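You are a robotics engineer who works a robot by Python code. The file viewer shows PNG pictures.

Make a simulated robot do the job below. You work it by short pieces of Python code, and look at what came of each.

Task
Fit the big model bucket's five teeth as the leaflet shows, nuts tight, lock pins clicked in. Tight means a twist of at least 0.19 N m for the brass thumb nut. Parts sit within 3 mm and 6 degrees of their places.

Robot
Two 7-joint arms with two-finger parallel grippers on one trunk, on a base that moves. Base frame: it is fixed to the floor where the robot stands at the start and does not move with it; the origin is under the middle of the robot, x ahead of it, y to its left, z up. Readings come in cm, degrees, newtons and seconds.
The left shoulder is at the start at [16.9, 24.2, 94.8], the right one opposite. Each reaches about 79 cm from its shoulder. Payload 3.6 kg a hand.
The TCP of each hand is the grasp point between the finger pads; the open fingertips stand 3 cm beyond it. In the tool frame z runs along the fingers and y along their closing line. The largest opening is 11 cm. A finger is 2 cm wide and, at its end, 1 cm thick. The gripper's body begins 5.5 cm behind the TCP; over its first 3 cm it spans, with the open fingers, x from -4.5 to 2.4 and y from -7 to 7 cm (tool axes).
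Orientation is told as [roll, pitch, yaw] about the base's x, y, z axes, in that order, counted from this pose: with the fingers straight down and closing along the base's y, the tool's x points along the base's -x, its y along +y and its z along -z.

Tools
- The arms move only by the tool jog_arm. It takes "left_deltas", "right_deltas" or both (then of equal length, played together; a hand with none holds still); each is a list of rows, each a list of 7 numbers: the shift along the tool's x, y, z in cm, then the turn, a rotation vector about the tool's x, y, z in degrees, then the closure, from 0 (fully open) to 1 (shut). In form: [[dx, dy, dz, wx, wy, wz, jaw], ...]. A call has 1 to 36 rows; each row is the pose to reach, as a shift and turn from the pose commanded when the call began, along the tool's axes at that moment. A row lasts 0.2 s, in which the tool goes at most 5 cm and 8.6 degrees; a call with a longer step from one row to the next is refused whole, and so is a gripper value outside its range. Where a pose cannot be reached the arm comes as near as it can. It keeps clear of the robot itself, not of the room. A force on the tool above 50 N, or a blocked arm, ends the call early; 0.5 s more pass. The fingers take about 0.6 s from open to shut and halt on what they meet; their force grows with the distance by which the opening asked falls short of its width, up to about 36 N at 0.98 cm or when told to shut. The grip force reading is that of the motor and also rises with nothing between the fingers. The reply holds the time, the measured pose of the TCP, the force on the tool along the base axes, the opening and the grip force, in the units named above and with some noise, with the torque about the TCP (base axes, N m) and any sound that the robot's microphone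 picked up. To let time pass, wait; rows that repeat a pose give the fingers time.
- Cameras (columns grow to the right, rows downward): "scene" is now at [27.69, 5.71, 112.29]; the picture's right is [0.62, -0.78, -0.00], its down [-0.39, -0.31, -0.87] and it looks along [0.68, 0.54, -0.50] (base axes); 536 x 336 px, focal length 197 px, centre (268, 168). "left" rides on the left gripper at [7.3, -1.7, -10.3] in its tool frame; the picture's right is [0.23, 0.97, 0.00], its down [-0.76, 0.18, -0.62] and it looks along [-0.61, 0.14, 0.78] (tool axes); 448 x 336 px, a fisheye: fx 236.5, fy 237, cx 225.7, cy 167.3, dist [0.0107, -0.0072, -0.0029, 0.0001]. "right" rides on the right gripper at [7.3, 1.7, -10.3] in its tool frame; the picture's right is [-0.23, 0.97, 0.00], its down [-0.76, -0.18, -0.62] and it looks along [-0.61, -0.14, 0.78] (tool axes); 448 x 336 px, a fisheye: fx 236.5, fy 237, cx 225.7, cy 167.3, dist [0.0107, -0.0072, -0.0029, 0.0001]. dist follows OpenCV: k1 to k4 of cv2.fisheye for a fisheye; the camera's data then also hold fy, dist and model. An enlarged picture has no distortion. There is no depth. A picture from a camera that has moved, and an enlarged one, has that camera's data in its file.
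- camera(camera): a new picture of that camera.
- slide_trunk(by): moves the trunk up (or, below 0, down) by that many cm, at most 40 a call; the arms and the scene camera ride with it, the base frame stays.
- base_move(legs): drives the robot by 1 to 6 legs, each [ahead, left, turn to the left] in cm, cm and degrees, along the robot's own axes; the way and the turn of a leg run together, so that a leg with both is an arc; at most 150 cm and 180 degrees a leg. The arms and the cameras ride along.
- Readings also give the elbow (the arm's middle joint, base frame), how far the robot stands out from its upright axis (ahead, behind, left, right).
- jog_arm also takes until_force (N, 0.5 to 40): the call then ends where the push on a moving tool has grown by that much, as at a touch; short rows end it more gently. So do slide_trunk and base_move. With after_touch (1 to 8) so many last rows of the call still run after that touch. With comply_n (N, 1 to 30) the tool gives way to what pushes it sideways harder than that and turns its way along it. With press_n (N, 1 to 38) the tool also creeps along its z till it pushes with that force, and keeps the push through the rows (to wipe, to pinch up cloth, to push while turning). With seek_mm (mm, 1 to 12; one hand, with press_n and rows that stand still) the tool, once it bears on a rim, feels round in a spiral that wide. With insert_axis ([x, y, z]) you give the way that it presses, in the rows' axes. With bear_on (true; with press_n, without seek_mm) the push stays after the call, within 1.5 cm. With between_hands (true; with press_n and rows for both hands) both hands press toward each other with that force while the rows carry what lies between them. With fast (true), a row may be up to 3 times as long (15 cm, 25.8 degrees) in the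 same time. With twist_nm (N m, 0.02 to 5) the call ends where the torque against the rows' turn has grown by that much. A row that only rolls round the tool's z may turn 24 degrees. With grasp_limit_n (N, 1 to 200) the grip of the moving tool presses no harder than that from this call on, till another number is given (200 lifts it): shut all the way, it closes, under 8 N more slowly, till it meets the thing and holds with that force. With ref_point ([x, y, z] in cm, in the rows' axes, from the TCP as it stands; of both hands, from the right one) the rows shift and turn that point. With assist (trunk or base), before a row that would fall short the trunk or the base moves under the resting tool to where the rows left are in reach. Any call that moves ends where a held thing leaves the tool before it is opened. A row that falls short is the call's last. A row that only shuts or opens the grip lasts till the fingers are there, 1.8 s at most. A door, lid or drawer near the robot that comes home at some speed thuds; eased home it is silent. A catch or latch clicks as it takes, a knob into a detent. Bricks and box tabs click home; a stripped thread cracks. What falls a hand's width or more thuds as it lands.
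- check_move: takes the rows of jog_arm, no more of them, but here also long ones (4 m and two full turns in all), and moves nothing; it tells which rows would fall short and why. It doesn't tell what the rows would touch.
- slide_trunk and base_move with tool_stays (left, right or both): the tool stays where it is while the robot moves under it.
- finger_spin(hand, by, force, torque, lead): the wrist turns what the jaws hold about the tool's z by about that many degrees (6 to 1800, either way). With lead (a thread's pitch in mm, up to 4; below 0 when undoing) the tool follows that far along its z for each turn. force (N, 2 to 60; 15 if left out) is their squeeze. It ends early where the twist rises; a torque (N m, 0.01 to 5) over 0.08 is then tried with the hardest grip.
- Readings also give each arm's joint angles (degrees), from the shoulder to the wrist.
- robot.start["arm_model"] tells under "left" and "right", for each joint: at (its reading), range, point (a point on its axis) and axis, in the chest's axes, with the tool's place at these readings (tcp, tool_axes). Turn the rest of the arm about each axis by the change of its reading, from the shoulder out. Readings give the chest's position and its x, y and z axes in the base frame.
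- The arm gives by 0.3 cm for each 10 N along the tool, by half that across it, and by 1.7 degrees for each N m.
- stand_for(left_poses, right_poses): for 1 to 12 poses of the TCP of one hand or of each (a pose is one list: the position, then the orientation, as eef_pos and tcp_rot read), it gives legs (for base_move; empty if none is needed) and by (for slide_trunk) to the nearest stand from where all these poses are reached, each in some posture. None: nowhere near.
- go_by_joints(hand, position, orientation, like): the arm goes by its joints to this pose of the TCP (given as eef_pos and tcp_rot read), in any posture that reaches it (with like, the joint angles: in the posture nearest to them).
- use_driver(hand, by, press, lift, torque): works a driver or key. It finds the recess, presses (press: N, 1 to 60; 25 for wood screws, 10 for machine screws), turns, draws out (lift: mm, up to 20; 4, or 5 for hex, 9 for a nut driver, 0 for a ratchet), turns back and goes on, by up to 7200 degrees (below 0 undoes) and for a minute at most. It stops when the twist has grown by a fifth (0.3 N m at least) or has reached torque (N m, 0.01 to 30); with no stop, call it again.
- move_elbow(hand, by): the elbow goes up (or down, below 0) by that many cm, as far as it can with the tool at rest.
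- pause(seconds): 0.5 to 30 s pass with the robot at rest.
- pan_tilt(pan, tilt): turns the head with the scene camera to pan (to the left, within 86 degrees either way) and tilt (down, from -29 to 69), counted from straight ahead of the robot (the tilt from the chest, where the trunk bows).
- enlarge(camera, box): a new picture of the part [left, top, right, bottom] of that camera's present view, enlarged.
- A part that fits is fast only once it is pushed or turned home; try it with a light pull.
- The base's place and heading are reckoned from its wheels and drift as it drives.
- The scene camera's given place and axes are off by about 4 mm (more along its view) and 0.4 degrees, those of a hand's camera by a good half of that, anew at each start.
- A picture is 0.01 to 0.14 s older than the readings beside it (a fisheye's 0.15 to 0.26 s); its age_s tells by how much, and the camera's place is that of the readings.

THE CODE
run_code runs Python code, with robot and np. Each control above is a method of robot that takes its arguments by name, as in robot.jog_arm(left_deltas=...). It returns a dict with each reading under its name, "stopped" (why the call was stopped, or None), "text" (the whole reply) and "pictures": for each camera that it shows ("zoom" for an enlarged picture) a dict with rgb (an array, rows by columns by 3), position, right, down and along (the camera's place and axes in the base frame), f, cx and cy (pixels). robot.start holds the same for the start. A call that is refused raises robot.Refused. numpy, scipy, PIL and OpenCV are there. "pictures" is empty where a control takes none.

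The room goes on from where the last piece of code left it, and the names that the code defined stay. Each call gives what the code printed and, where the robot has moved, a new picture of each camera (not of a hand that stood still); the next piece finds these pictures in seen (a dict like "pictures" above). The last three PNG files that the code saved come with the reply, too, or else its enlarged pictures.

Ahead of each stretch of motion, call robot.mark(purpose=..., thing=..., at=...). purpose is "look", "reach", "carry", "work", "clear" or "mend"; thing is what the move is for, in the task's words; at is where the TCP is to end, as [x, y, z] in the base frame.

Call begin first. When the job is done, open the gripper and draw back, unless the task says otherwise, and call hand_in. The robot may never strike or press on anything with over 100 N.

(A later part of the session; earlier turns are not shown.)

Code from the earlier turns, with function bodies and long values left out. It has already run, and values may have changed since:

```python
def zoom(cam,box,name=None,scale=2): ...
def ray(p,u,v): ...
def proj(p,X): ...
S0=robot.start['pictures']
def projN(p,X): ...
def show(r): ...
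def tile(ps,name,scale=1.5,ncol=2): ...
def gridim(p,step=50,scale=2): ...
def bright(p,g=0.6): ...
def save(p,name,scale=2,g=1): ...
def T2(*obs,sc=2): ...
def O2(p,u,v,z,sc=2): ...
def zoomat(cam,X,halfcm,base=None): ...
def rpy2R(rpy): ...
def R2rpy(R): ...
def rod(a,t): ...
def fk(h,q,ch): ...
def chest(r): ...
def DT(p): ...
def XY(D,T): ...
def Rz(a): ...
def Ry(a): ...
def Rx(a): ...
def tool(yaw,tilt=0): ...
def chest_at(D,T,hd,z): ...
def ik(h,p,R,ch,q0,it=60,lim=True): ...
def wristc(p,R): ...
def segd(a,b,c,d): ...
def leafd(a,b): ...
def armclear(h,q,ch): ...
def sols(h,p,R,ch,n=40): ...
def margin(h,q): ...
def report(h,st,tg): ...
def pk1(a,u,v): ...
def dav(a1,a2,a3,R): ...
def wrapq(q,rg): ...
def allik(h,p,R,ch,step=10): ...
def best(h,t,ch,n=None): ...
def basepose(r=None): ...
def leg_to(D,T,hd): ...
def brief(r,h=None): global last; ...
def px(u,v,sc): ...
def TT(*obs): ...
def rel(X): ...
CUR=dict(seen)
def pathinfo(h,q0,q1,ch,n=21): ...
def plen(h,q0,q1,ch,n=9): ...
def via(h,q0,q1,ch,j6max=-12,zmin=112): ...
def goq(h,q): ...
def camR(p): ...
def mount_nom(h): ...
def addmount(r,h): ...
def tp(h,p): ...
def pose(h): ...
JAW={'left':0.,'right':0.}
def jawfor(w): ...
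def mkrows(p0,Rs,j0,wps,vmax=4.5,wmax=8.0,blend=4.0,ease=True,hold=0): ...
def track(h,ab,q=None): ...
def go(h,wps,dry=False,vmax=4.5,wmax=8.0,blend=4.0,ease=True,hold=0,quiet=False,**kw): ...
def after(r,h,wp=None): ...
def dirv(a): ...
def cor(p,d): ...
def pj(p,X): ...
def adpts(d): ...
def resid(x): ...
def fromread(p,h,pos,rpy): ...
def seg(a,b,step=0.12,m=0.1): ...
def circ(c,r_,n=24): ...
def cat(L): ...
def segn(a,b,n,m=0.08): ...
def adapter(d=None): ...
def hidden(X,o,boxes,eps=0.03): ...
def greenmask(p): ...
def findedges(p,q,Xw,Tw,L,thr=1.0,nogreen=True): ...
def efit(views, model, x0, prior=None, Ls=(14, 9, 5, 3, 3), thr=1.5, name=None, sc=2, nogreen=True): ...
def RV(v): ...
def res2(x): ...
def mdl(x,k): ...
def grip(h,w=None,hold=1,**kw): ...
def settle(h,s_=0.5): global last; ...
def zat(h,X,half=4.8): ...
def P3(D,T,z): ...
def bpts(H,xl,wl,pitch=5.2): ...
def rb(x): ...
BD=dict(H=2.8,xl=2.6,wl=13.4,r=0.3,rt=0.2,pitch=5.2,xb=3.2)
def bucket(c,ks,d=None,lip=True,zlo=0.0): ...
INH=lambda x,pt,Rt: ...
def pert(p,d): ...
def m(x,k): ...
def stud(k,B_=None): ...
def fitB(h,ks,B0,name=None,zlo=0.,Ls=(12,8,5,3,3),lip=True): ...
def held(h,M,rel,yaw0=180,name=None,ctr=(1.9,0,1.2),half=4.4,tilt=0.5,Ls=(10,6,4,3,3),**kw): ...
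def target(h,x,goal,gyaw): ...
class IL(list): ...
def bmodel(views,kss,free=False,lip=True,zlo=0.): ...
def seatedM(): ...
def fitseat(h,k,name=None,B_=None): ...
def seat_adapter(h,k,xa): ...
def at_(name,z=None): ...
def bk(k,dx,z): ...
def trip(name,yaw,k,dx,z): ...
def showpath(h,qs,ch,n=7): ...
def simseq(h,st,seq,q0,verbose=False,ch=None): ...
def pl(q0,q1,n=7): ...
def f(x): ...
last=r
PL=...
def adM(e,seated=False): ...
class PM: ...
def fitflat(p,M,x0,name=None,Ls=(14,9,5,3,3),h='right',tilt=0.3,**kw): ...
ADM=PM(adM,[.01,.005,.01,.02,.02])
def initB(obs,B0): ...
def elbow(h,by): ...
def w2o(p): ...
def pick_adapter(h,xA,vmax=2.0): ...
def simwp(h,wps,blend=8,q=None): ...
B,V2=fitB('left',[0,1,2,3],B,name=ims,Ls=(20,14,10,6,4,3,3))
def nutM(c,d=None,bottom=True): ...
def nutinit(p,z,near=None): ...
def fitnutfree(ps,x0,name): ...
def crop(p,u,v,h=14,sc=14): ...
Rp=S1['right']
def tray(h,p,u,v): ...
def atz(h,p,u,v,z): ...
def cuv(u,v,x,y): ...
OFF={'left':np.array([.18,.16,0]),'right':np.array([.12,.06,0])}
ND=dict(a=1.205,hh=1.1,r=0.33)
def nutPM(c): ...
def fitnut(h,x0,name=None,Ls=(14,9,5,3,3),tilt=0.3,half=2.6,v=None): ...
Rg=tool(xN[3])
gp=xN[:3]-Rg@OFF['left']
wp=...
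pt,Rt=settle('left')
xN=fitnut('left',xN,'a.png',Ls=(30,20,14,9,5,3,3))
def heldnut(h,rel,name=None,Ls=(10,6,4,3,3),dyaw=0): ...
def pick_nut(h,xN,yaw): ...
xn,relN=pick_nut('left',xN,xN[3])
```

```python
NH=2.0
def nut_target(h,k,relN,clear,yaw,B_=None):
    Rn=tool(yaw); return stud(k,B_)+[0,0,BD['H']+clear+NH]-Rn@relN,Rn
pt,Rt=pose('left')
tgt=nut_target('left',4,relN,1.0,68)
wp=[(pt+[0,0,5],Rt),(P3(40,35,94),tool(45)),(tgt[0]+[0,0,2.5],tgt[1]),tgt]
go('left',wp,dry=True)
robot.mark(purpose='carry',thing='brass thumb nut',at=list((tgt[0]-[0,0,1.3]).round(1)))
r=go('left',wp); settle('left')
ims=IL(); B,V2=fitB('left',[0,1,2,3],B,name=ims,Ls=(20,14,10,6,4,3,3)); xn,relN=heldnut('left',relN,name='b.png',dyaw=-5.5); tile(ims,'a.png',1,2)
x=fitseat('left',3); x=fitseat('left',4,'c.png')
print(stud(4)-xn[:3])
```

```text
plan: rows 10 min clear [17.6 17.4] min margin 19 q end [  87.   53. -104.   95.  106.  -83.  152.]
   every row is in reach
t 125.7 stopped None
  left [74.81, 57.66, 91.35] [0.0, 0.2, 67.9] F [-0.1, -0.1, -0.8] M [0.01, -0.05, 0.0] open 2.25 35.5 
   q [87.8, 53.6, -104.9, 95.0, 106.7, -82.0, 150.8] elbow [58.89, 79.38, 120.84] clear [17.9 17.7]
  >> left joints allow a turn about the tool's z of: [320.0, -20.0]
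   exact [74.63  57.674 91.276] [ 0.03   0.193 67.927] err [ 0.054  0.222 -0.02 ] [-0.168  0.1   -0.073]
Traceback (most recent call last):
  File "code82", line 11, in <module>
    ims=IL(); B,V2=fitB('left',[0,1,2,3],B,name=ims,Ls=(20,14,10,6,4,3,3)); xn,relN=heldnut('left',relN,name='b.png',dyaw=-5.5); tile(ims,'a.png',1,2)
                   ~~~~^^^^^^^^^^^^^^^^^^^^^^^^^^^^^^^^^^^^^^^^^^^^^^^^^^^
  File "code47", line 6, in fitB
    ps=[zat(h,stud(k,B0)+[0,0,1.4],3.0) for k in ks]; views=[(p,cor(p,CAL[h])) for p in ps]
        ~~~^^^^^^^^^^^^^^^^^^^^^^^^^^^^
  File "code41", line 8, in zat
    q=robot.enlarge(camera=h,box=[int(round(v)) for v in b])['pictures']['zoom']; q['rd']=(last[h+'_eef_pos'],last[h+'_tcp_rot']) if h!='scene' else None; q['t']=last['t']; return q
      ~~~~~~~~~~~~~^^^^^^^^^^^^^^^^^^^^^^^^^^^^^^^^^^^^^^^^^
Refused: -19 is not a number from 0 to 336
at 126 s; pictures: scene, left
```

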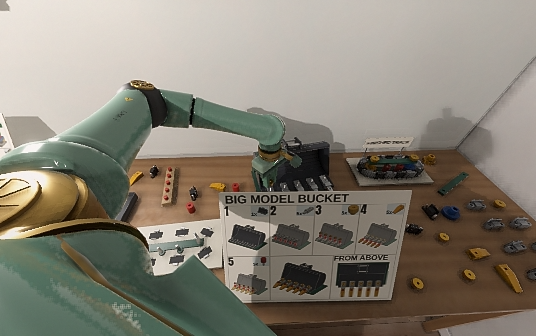

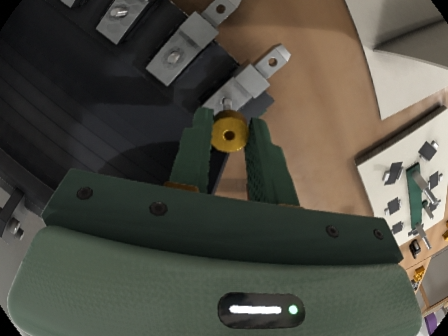

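```python
NUT=set(); TOOTH=set()
def inview(h,X,m=12):
    u,v=proj(CUR[h],X); return m<u<448-m and m<v<336-m
def fitS(h,ks,B0,name=None,Ls=(20,14,9,5,3,3),occ=None):
    ks=[k for k in ks if inview(h,stud(k,B0)+[0,0,1.2]-1.0*dirv(B0[3]))]
    ps=[zat(h,stud(k,B0)+[0,0,1.3]-1.8*dirv(B0[3]),4.3) for k in ks]; n=len(ks); R180=Rz(180)
    def m(x,j):
        k=ks[j]; R=RV([x[4],x[5],0])@Rz(x[3]); e=x[6:11]; d=x[11+3*j:14+3*j]; X,T,Bx=adM(e,True); s_=np.array([0,(k-2)*BD['pitch'],0])
        if k in TOOTH: mm=np.abs(X[:,0])<3.0; X,T=X[mm],T[mm]
        Ra=Rz(180+d[2]); X=X@Ra.T+s_+[d[0],d[1],0]; T=T@Ra.T; Bx=[(s_+[-3.4,-1.1,0],s_+[-1.8,1.1,1.8])]
        if k in NUT: Bx.append((s_+[-1.2,-1.2,2.05],s_+[1.2,1.2,3.25]))
        else:
            c=Rz(-B0[3])@(ps[j]['position']-B0[:3]); X2,T2,_=bucket(c,[k],BD,False,1.25); X=np.vstack([X,X2]); T=np.vstack([T,T2])
        if occ is not None: Bx+=[(Rz(-B0[3])@(occ[0]-B0[:3])-occ[1],Rz(-B0[3])@(occ[0]-B0[:3])+occ[1])]
        return X,T,Bx,R,x[:3]
    sg=np.r_[.2,.2,ADM.sig,np.tile([.03,.03,.3],n)]
    x,info=efit([(p,p) for p in ps],m,np.r_[B0,np.zeros(len(sg))],prior=lambda x:x[4:]/sg,Ls=Ls,name=name,sc=1,thr=2)
    print('  stations',ks,x[:6],'n',info['n'],'med %.2f'%info['med'],'sd',info['sd'][:4],'offs',x[11:].round(2)); fitS.offs={k:x[11+3*j:14+3*j] for j,k in enumerate(ks)}; return x[:4]
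xn,relN=heldnut('left',relN,name='b.png',dyaw=-5.5)
ims=IL(); B=fitS('left',[2,3,4],B,ims,occ=(xn[:3]-[0,0,.55],np.array([1.15,1.15,.6]))); tile(ims,'a.png',1,3)
print(stud(4)-xn[:3])
```

```text
fit [74.553 57.653 89.345 61.972 -0.118 -0.312 -0.003  0.004] n 74 med 0.08 sd [0.004 0.024 0.042 0.712]
  nut in hand [0.218 0.166 1.929] dyaw -5.9
  stations [3, 4] [80.703 48.873 83.498 35.634  0.014 -0.49 ] n 369 med 0.24 sd [0.019 0.014 0.027 0.127] offs [ 0.03 -0.04  0.18  0.03 -0.05  0.26]
[ 0.045 -0.262 -5.847]
at 126 s; pictures: b.png, a.png
```

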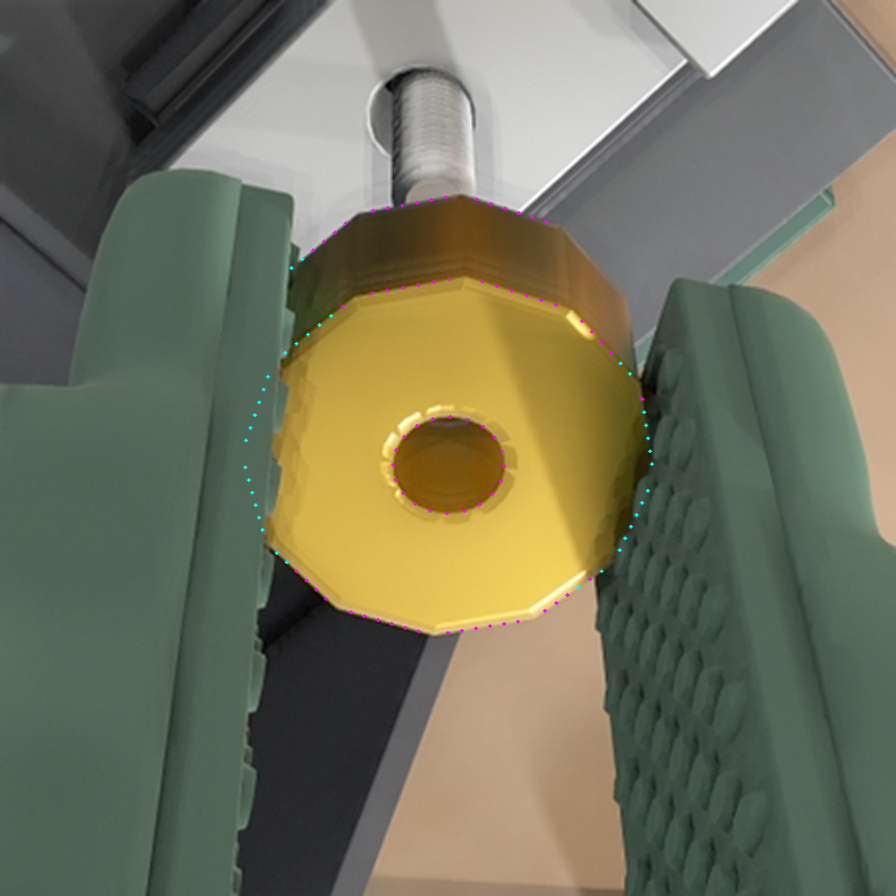

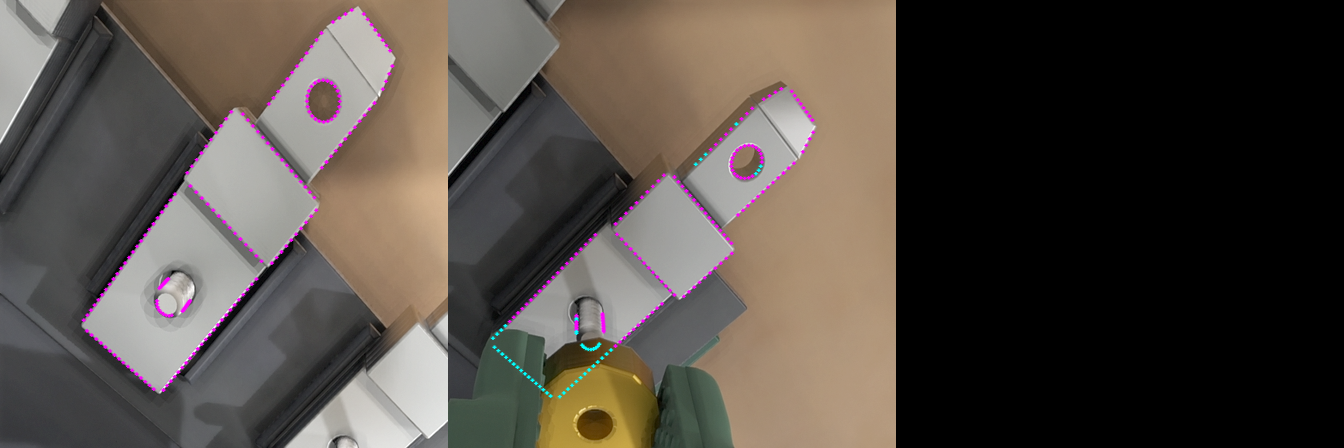

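```python
def set_nut(h,k,xn,relN,depth=1.2,f=5):
    pt,Rt=tp(h,CUR[h]); yaw=R2rpy(Rt)[2]
    t1=nut_target(h,k,relN,0.35,yaw); t2=nut_target(h,k,relN,-depth,yaw); print('  to go',t1[0]-pt)
    robot.mark(purpose='carry',thing='brass thumb nut',at=list(t2[0].round(1)))
    return go(h,[t1,t2],vmax=0.25,blend=0.1,until_force=f)
r=set_nut('left',4,xn,relN)
xn,relN=heldnut('left',relN,name='b.png',dyaw=-5.5)
ims=IL(); B2=fitS('left',[2,3,4],B,ims,occ=(xn[:3]-[0,0,.55],np.array([1.15,1.15,.6]))); tile(ims,'a.png',1,3)
print(xn[:3]-stud(4,B2))
```

```text
to go [ 0.041 -0.269 -0.726]
t 128.9 stopped None
  left [74.8, 57.42, 89.08] [0.0, 0.3, 67.9] F [0.7, -2.5, 0.1] M [-0.04, 0.01, 0.04] open 2.25 36.3 
   q [85.0, 52.2, -104.9, 92.8, 104.3, -79.1, 149.6] elbow [58.91, 78.7, 119.53] clear [17.2 17.7]
  >> left joints allow a turn about the tool's z of: [320.0, -20.0]
   exact [74.62  57.286 89.207] [-0.045  0.325 67.877] err [-0.213 -0.245  0.211] [-0.318  0.08  -0.038]
  fit [74.387 57.166 87.219 62.214  0.043 -0.274 -0.031  0.007] n 78 med 0.12 sd [0.004 0.024 0.042 0.707]
  nut in hand [0.187 0.172 1.989] dyaw -5.7
  stations [3, 4] [80.525 48.63  83.601 35.563  0.017 -0.474] n 330 med 0.25 sd [0.019 0.015 0.025 0.186] offs [ 0.03 -0.04  0.25  0.05 -0.05  0.17]
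[-0.043  0.011  3.619]
at 129 s; pictures: scene, left, b.png, a.png
```

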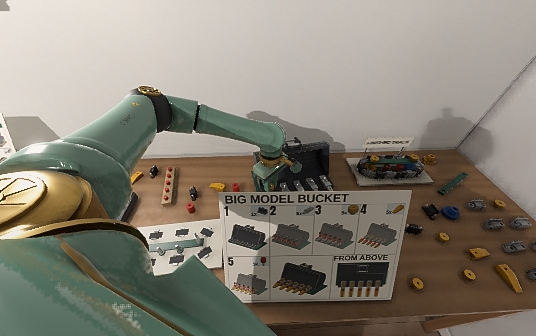

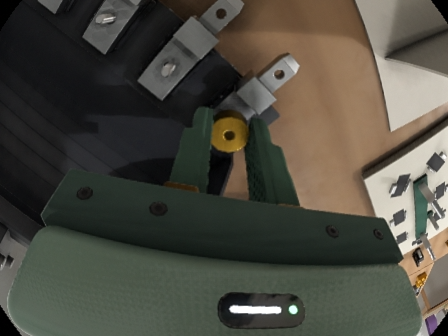

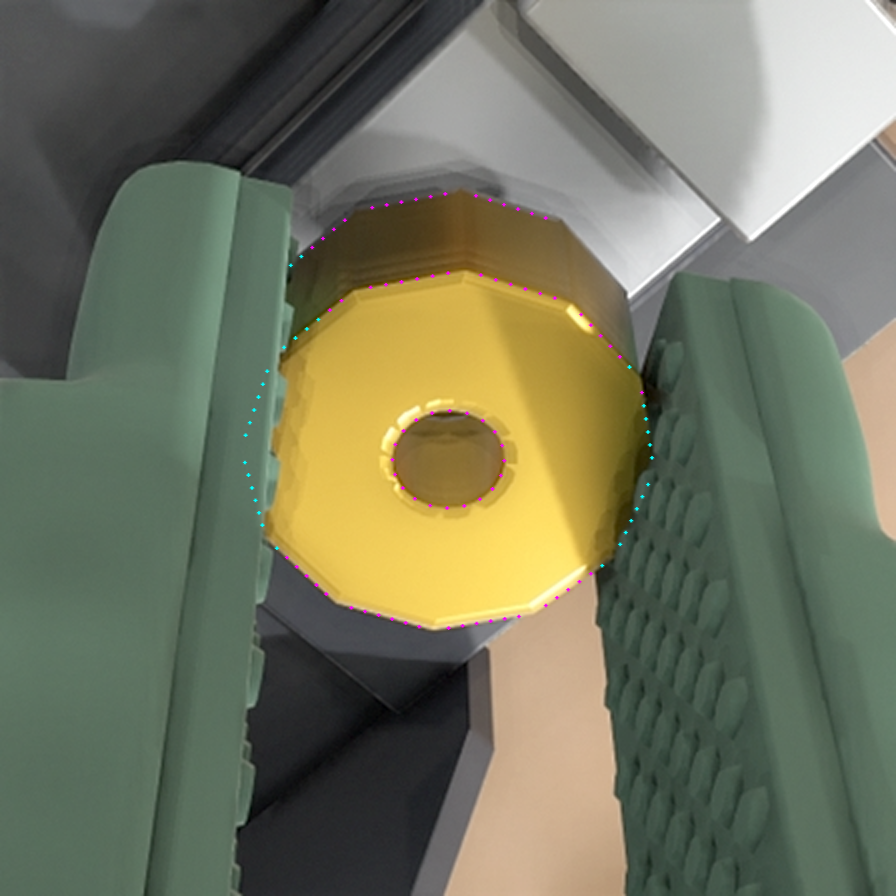

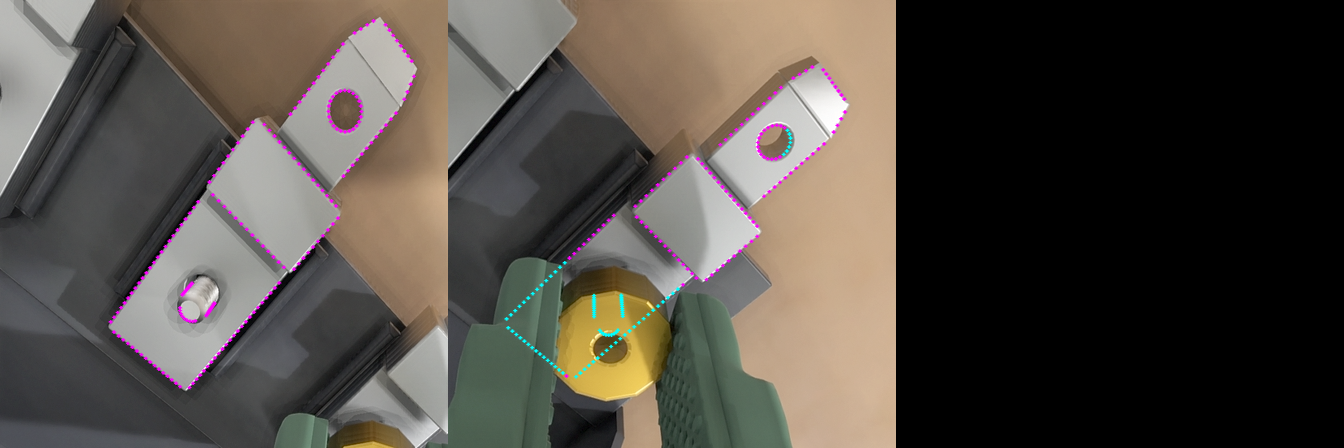

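```python
pt,Rt=pose('left')
r=go('left',[(pt+[0,0,-0.6],Rt)],vmax=0.12,until_force=4,ease=False)
settle('left'); print(last['left_wrist_force'],last.get('left_mean force'))
xn,relN=heldnut('left',relN,name='b.png',dyaw=-5.5)
ims=IL(); B2=fitS('left',[2,3,4],B2,ims,occ=(xn[:3]-[0,0,.55],np.array([1.15,1.15,.6])),Ls=(9,5,3,3)); tile(ims,'a.png',1,3)
print(xn[:3]-stud(4,B2))
```

```text
t 130.0 stopped stopped in row 3 (left hand): the force on the tool changed by as much as was asked; the commanded pose now lies on the row's line, as far along as the tool got
  left [74.87, 57.39, 89.1] [-0.1, 0.3, 67.9] F [1.2, -1.9, -1.3] M [-0.07, -0.01, -0.01] open 2.25 36.4 
   q [84.8, 52.0, -104.9, 92.6, 104.2, -78.9, 149.6] elbow [58.97, 78.53, 119.53] clear [17.2 17.7]
  >> left joints allow a turn about the tool's z of: [320.0, -20.0]
  >> stopped in row 3 (left hand): the force on the tool changed by as much as was asked; the commanded pose now lies on the row's line, as far along as the tool got
   exact [74.781 57.412 88.891] [-0.057  0.291 67.975] err [0.162 0.127 0.284] [ 0.026 -0.023  0.099]
[1.7, -4.4, -1.8] [0.82, -3.49, -1.66]
  fit [74.542 57.27  86.894 62.156  0.659 -0.297 -0.041  0.006] n 77 med 0.12 sd [0.004 0.023 0.041 0.694]
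  nut in hand [0.207 0.168 1.995] dyaw -5.8
  stations [3, 4] [80.601 48.715 83.721 35.577  0.008 -0.45 ] n 280 med 0.31 sd [0.02  0.016 0.027 0.19 ] offs [-0.01 -0.02  0.3   0.06 -0.12  0.27]
[0.038 0.031 3.173]
at 131 s; pictures: scene, b.png, a.png
```

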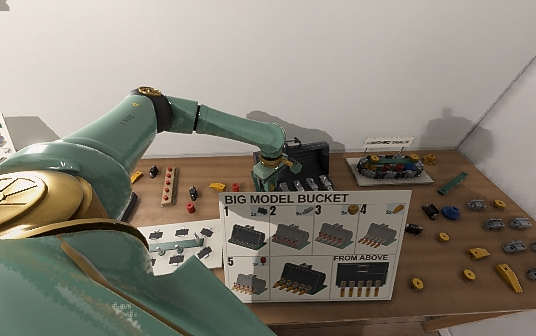

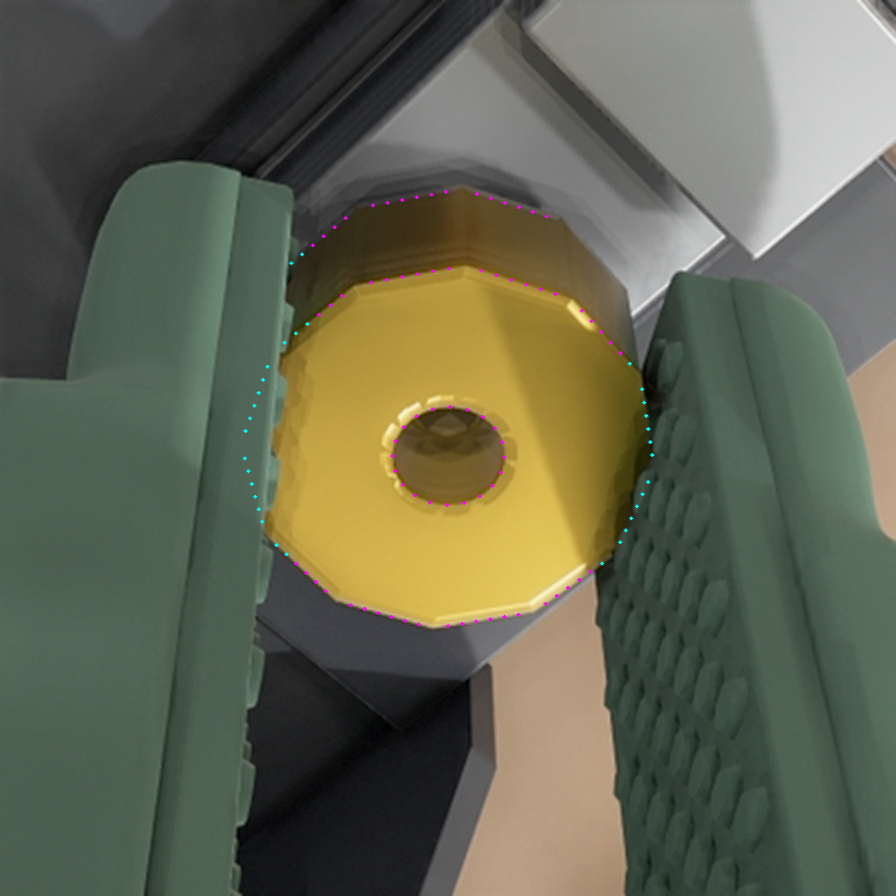

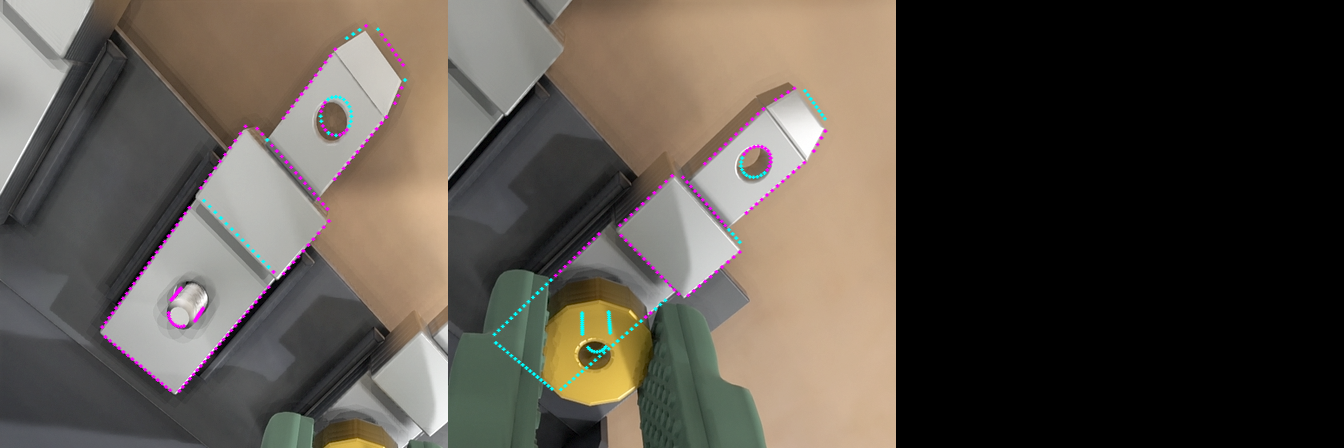

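```python
OCC=lambda xn:(xn[:3]-[0,0,.55],np.array([1.15,1.15,.6]))
ims=IL(); B2=fitS('left',[2,3,4],np.r_[B2[:2],83.55,B2[3]],ims,occ=OCC(xn)); tile(ims,'a.png',1,3)
print(xn[:3]-stud(4,B2))
robot.mark(purpose='work',thing='brass thumb nut',at=list(pt.round(1)))
r=robot.finger_spin(hand='left',by=360,force=15,lead=1.0); after(r,'left'); print(r['text'][-700:])
```

```text
stations [3, 4] [80.681 48.798 83.446 35.633  0.056 -0.458] n 327 med 0.25 sd [0.019 0.016 0.025 0.187] offs [ 0.03 -0.04  0.24  0.04 -0.05  0.16]
[-0.034 -0.046  3.448]
t 147.6 stopped None
  left [74.82, 57.44, 89.05] [0.3, 0.1, -112.2] F [-0.4, 0.4, 0.0] M [-0.01, 0.0, -0.02] open 3.57 0.0 
   q [67.4, 52.5, -80.5, 92.9, 99.6, -92.7, -27.5] elbow [57.01, 79.4, 115.04] clear [15.6 17.5]
  >> fingers rolled: 360.0
  >> strokes: 3
   exact [74.77  57.298 88.948] [   0.376    0.027 -112.201]
9.6, -92.7, -27.5]
left_elbow: [57.01, 79.4, 115.04]
right_eef_pos: [16.77, -19.73, 93.5]
right_tcp_rot: [0.0, 0.1, -25.4]
right_wrist_force: [-0.1, 0.3, 0.1]
right_mean force: [-0.13, 0.12, 0.08]
right_ft_torque: [-0.01, 0.01, -0.01]
right_opening: 4.25
right_gripper_force: 0.2
right_joint angles: [32.1, 121.6, -86.5, 113.1, 115.5, -35.8, 1.6]
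right_elbow: [5.24, -9.14, 136.87]
trunk travel left (down, up): [-35.9, 40.4]
robot x, y, heading: [20.02, 41.14, -16.3]
stands out: [53.4, 29.3, 54.1, 65.3]
chest position: [23.88, 39.99, 124.68]
chest axes: [[0.9556, -0.2773, -0.0992], [0.2787, 0.9604, 0.0001], [0.0952, -0.0277, 0.9951]]
head pan, tilt: [37.9, 44.9]
fingers rolled: 360.0
strokes: 3
at 148 s; pictures: scene, left, a.png
```

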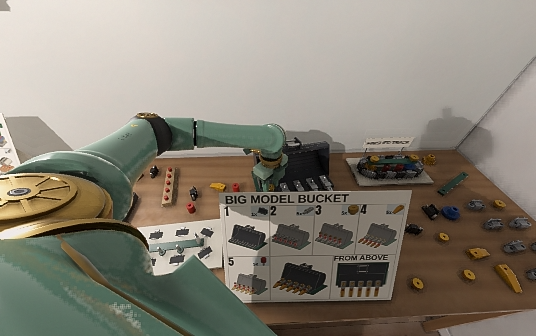

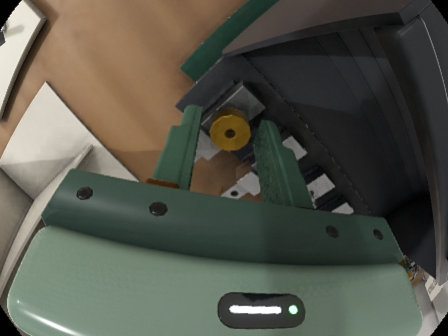

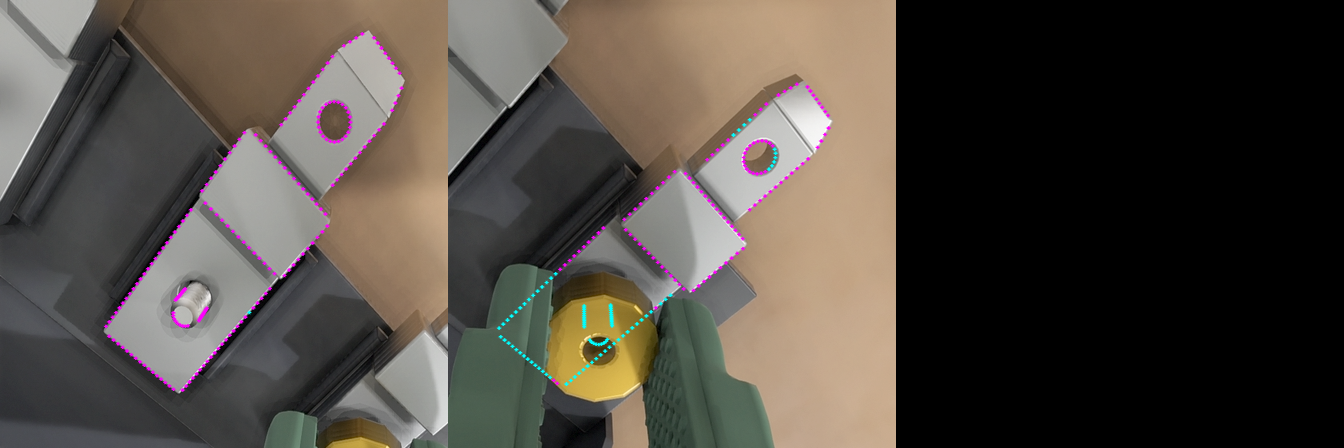

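```python
JAW['left']=jawfor(3.57)
pt,Rt=settle('left'); print(pt,R2rpy(Rt))
v=zat('left',pt+Rt@[.2,.17,2.0],2.6); x0_,r_=nutinit(v,pt[2]-2.0); print(x0_,r_)
xn=fitnut('left',x0_,'a.png',v=v); print(Rt.T@(xn[:3]-pt))
w=zoom('left',[170,60,350,230]); save(w,'b.png',2,0.6)
g=zoom('scene',[235,120,335,200]); save(g,'c.png',2,0.6)
```

```text
[74.771 57.307 88.948] [   0.373    0.024 -112.189]
[75.117 57.74  86.948 24.343] 1.4576547145843506
  fit [75.103 57.554 87.034 30.459  0.068 -0.281  0.09   0.001] n 105 med 0.34 sd [0.002 0.013 0.022 0.643]
[0.353 0.202 1.916]
at 148 s; pictures: scene, a.png, b.png, c.png
```

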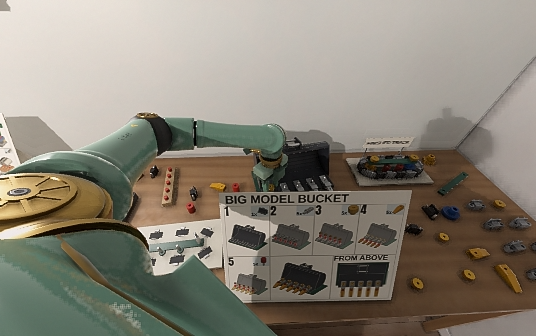

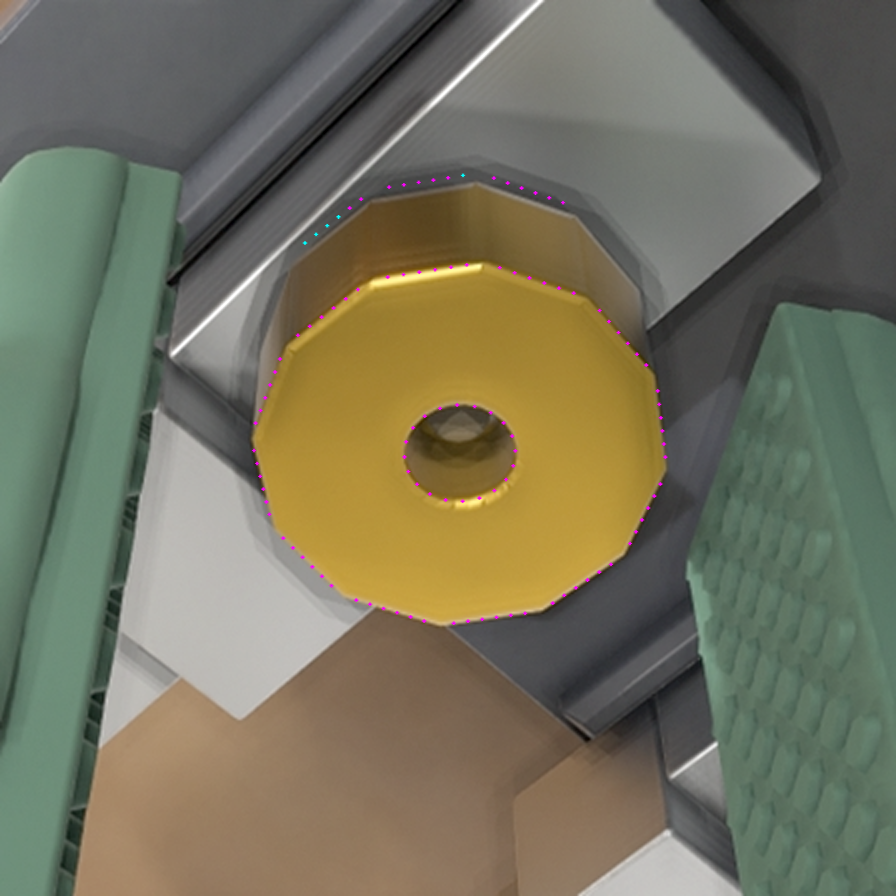

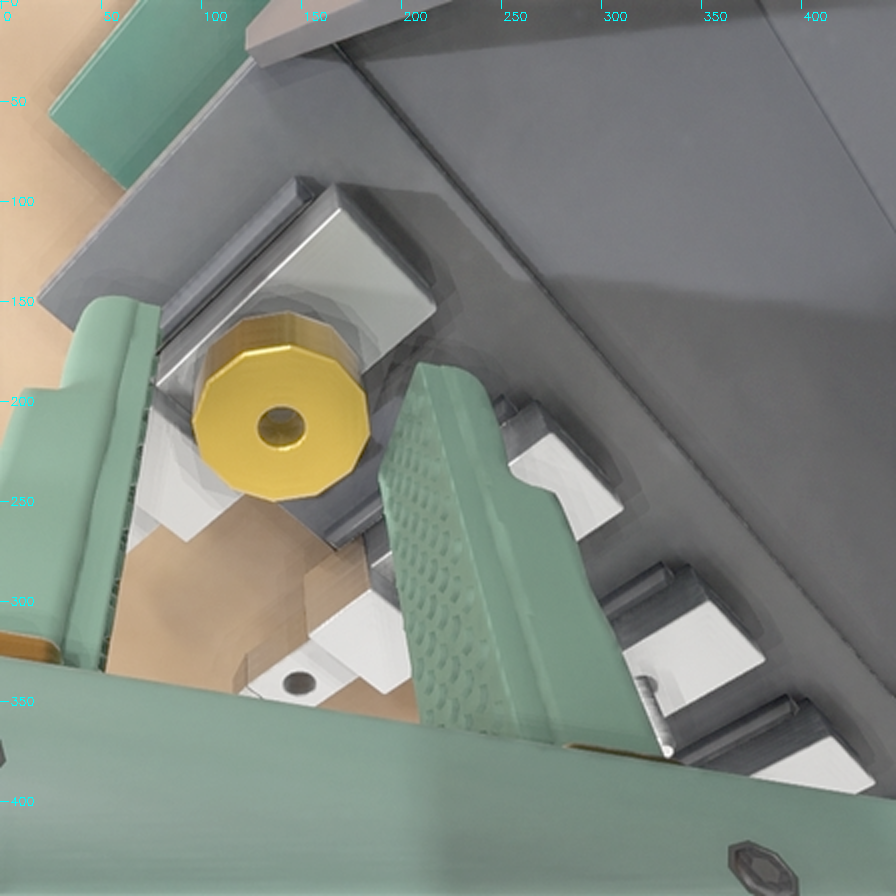

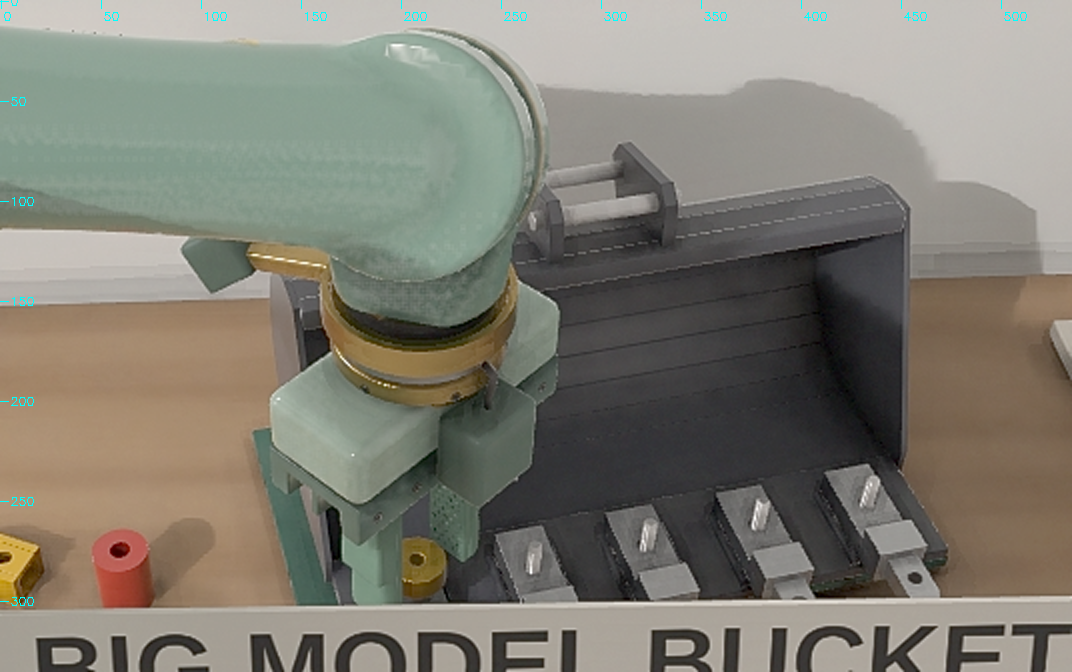

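```python
OFF['left']=np.array([.25,.17,0])
def wind(h,yaw,shift=np.zeros(3)):
    pt,Rt=pose(h); y0=R2rpy(Rt)[2]; d=(yaw-y0)%360
    if d>300: d-=360
    n=max(1,int(np.ceil(abs(d)/23.5))); s_=Rt.T@np.array(shift,float); rows=[]
    if np.linalg.norm(s_)>0.03: rows.append([*s_,0,0,0,JAW[h]])
    else: s_=np.zeros(3)
    rows+=[[*s_,0,0,-d*(i+1)/n,JAW[h]] for i in range(n)]
    r=robot.jog_arm(**{h+'_deltas':[[float(x) for x in r_] for r_ in rows]}); global last; last=r
    assert r['stopped'] is None,r['stopped']
    return r
def spin(h,by,torque=0.25,lead=1.0,force=15):
    global last
    r=robot.finger_spin(hand=h,by=by,force=force,lead=lead,torque=torque); last=r; JAW[h]=jawfor(r[h+'_opening'])
    extra=[l_ for l_ in r['text'].split('\n') if not l_.startswith(('t:','left_','right_','trunk travel','robot x','stands out','chest','head pan'))]
    pt,Rt=pose(h); print('  spin t',r['t'],'stopped',r['stopped'],extra,'z %.2f yaw %.1f'%(pt[2],R2rpy(Rt)[2]),'open',r[h+'_opening'],'F',r[h+'_wrist_force'],'M',r[h+'_ft_torque'],'clear',np.round(armclear(h,r[h+'_joint angles'],chest(r)),1)); return r
def seenut(h,name=None,z=2.0):
    pt,Rt=tp(h,CUR[h]); v=zat(h,pt+Rt@(OFF[h]+[0,0,z]),2.6); best_=None
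    for ph in (0,10,20):
        x0_=np.r_[pt+Rt@(OFF[h]+[0,0,z]),ph]; M=nutPM(Rz(-ph)@(v['position']-x0_[:3]))
        x,info=efit([(v,v)],lambda x,k:(*M.f(x[6:]),RV([x[4],x[5],0])@Rz(x[3]),x[:3]),np.r_[x0_,0,0,0,0],prior=lambda x:np.r_[x[4:6]/0.3,x[6:]/[.01,.02]],Ls=(30,20,14,9,5,3,3))
        if best_ is None or info['med']/info['n']<best_[0]: best_=(info['med']/info['n'],x)
    x=fitnut(h,best_[1],name,Ls=(3,3),v=v); rel=Rt.T@(x[:3]-pt); print('  nut rel',rel,'phase %.1f'%(x[3]%30)); return x,rel
r=wind('left',75,Rt@[0.07,0.02,0]); brief(r,'left'); settle('left')
xn,rel=seenut('left','a.png'); B2=fitS('left',[3,4],B2,occ=OCC(xn)); print('nut over lip',xn[:3]-stud(4,B2))
r=spin('left',170)
```

```text
t 150.5 stopped None
  left [74.85, 57.46, 88.86] [-0.5, 0.2, 75.3] F [-0.2, -0.5, 1.2] M [0.03, -0.04, 0.01] open 3.57 0.0 
   q [73.8, 52.9, -89.6, 92.9, 100.8, -87.2, 158.9] elbow [57.95, 79.18, 116.41] clear [16.2 17.5]
  >> left joints allow a turn about the tool's z of: [330.0, -10.0]
  fit [74.501 57.025 86.994  0.786  0.25  -0.052 -0.001  0.006] n 110 med 0.17 sd [0.002 0.011 0.02  0.554]
  nut rel [0.27  0.134 1.962] phase 0.8
  stations [3, 4] [80.619 48.565 83.611 35.535  0.111 -0.48 ] n 352 med 0.25 sd [0.018 0.015 0.024 0.185] offs [ 0.03 -0.04  0.19  0.04 -0.05  0.16]
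nut over lip [-0.027 -0.068  3.383]
  spin t 158.8 stopped None ['fingers rolled: 170.0', 'strokes: 2'] z 88.94 yaw -95.0 open 3.68 F [0.1, -0.5, -0.4] M [-0.01, 0.0, 0.02] clear [15.1 17.4]
at 159 s; pictures: scene, left, a.png
```

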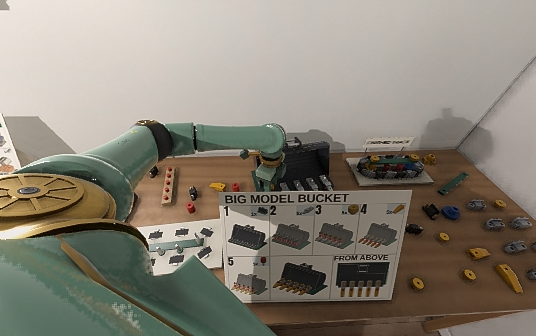

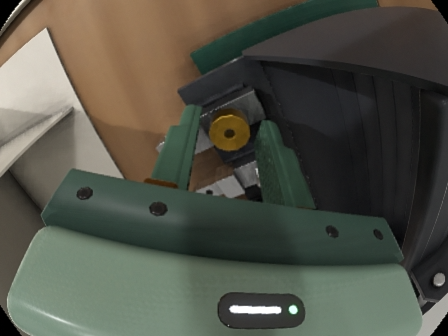

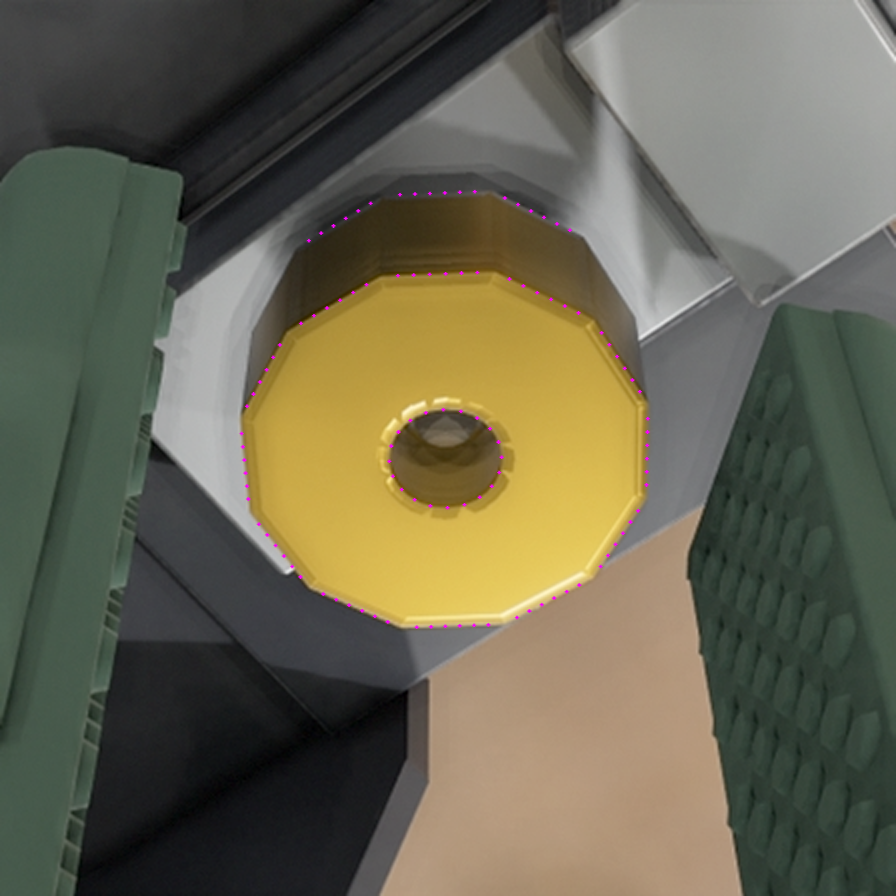

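```python
r=wind('left',80)
r=spin('left',1800)
print(r['text'][-400:])
settle('left'); xn,rel=seenut('left','a.png')
```

```text
spin t 238.0 stopped the twist at the wrist rose to the torque asked for ['fingers rolled: 1377.0', 'strokes: 9', 'stopped: the twist at the wrist rose to the torque asked for'] z 88.60 yaw 136.2 open 3.62 F [-0.3, -0.8, -0.5] M [0.01, -0.02, -0.01] clear [14.3 17.6]
.28, -8.87, 136.93]
trunk travel left (down, up): [-35.8, 40.5]
robot x, y, heading: [20.01, 41.14, -16.3]
stands out: [57.7, 29.3, 53.7, 65.3]
chest position: [23.88, 39.89, 124.59]
chest axes: [[0.9555, -0.2773, -0.1005], [0.2787, 0.9604, 0.0001], [0.0965, -0.0281, 0.9949]]
head pan, tilt: [37.9, 44.9]
fingers rolled: 1377.0
strokes: 9
stopped: the twist at the wrist rose to the torque asked for
  fit [74.862 57.008 86.624  8.179 -0.072  0.012 -0.007  0.007] n 109 med 0.23 sd [0.011 0.006 0.022 0.6  ]
  nut rel [0.111 0.172 1.973] phase 8.2
at 239 s; pictures: scene, left, a.png
```

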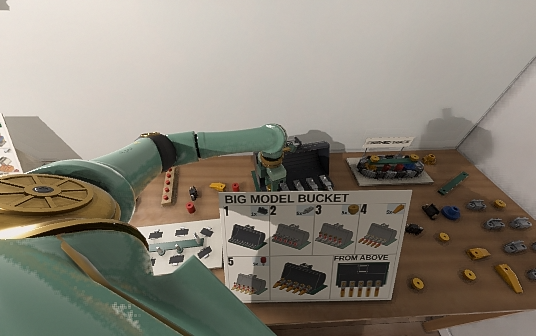

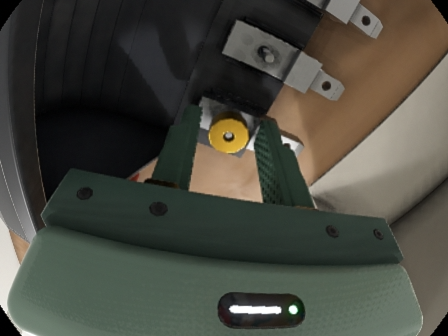

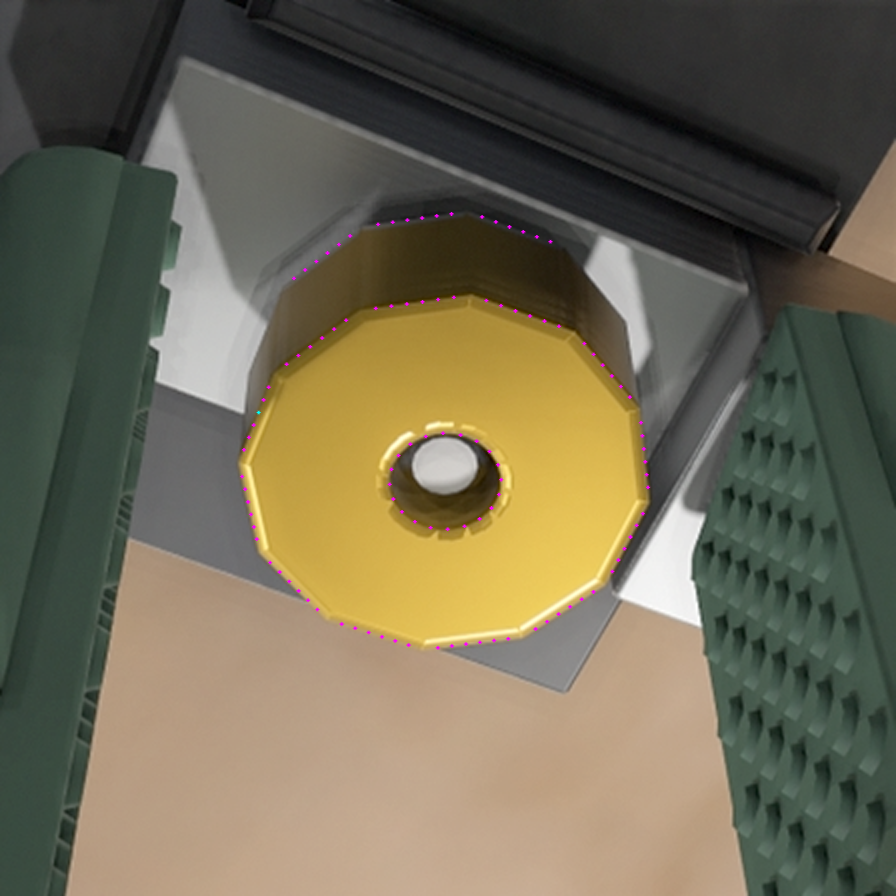

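```python
print(last['left_joint angles'],last['left_elbow'])
ph0=xn[3]; y0=R2rpy(tp('left',CUR['left'])[1])[2]
r=grip('left',hold=2); M0=r['left_ft_torque']
rows=[[0,0,0,0,0,0.4*(i+1),1.0] for i in range(15)]
r=robot.jog_arm(left_deltas=rows,twist_nm=0.27); after(r,'left')
Ms=[r['left_ft_torque'][2]]
pt,Rt=tp('left',CUR['left']); xn2,_=heldnut('left',np.array([.11,.17,1.97]),'a.png',dyaw=ph0-R2rpy(Rt)[2]); print('tool turned',R2rpy(Rt)[2]-y0,'nut turned',xn2[3]-ph0,M0,Ms)
```

```text
[55.0, 49.1, -62.0, 91.8, 97.4, -104.4, -137.9] [55.63, 78.82, 110.74]
t 239.3 stopped None
  left [74.97, 57.31, 88.61] [0.0, -0.3, 136.1] F [-1.5, -1.3, -0.1] M [0.12, -0.03, -0.03] open 2.24 35.8 
   q [55.0, 49.2, -61.9, 91.9, 97.5, -104.4, -137.9] elbow [55.63, 78.82, 110.74] clear [14.3 17.7]
  >> left joints allow a turn about the tool's z of: [30.0, -310.0]
   exact [74.871 57.249 88.632] [  0.134  -0.222 136.173]
t 241.7 stopped stopped in row 6 (left hand): the torque grew by the amount asked; the commanded pose is now the measured one
  left [74.95, 57.31, 88.61] [0.1, -0.3, 134.4] F [0.4, 0.0, 1.5] M [0.18, -0.14, 0.01] open 2.24 35.7 
   q [54.9, 49.2, -61.9, 92.0, 97.3, -104.5, -139.5] elbow [55.63, 78.82, 110.74] clear [14.3 17.6]
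  >> left joints allow a turn about the tool's z of: [30.0, -310.0]
  >> stopped in row 6 (left hand): the torque grew by the amount asked; the commanded pose is now the measured one
   exact [74.757 57.303 88.642] [  0.051  -0.159 134.461]
  fit [74.742 57.077 86.599  7.047  0.364 -0.405 -0.007  0.007] n 77 med 0.31 sd [0.022 0.014 0.045 0.778]
  nut in hand [0.157 0.168 2.042] dyaw -7.4
tool turned -1.735933620586593 nut turned -1.1317865140792565 [0.12, -0.03, -0.03] [0.01]
at 242 s; pictures: scene, left, a.png
```

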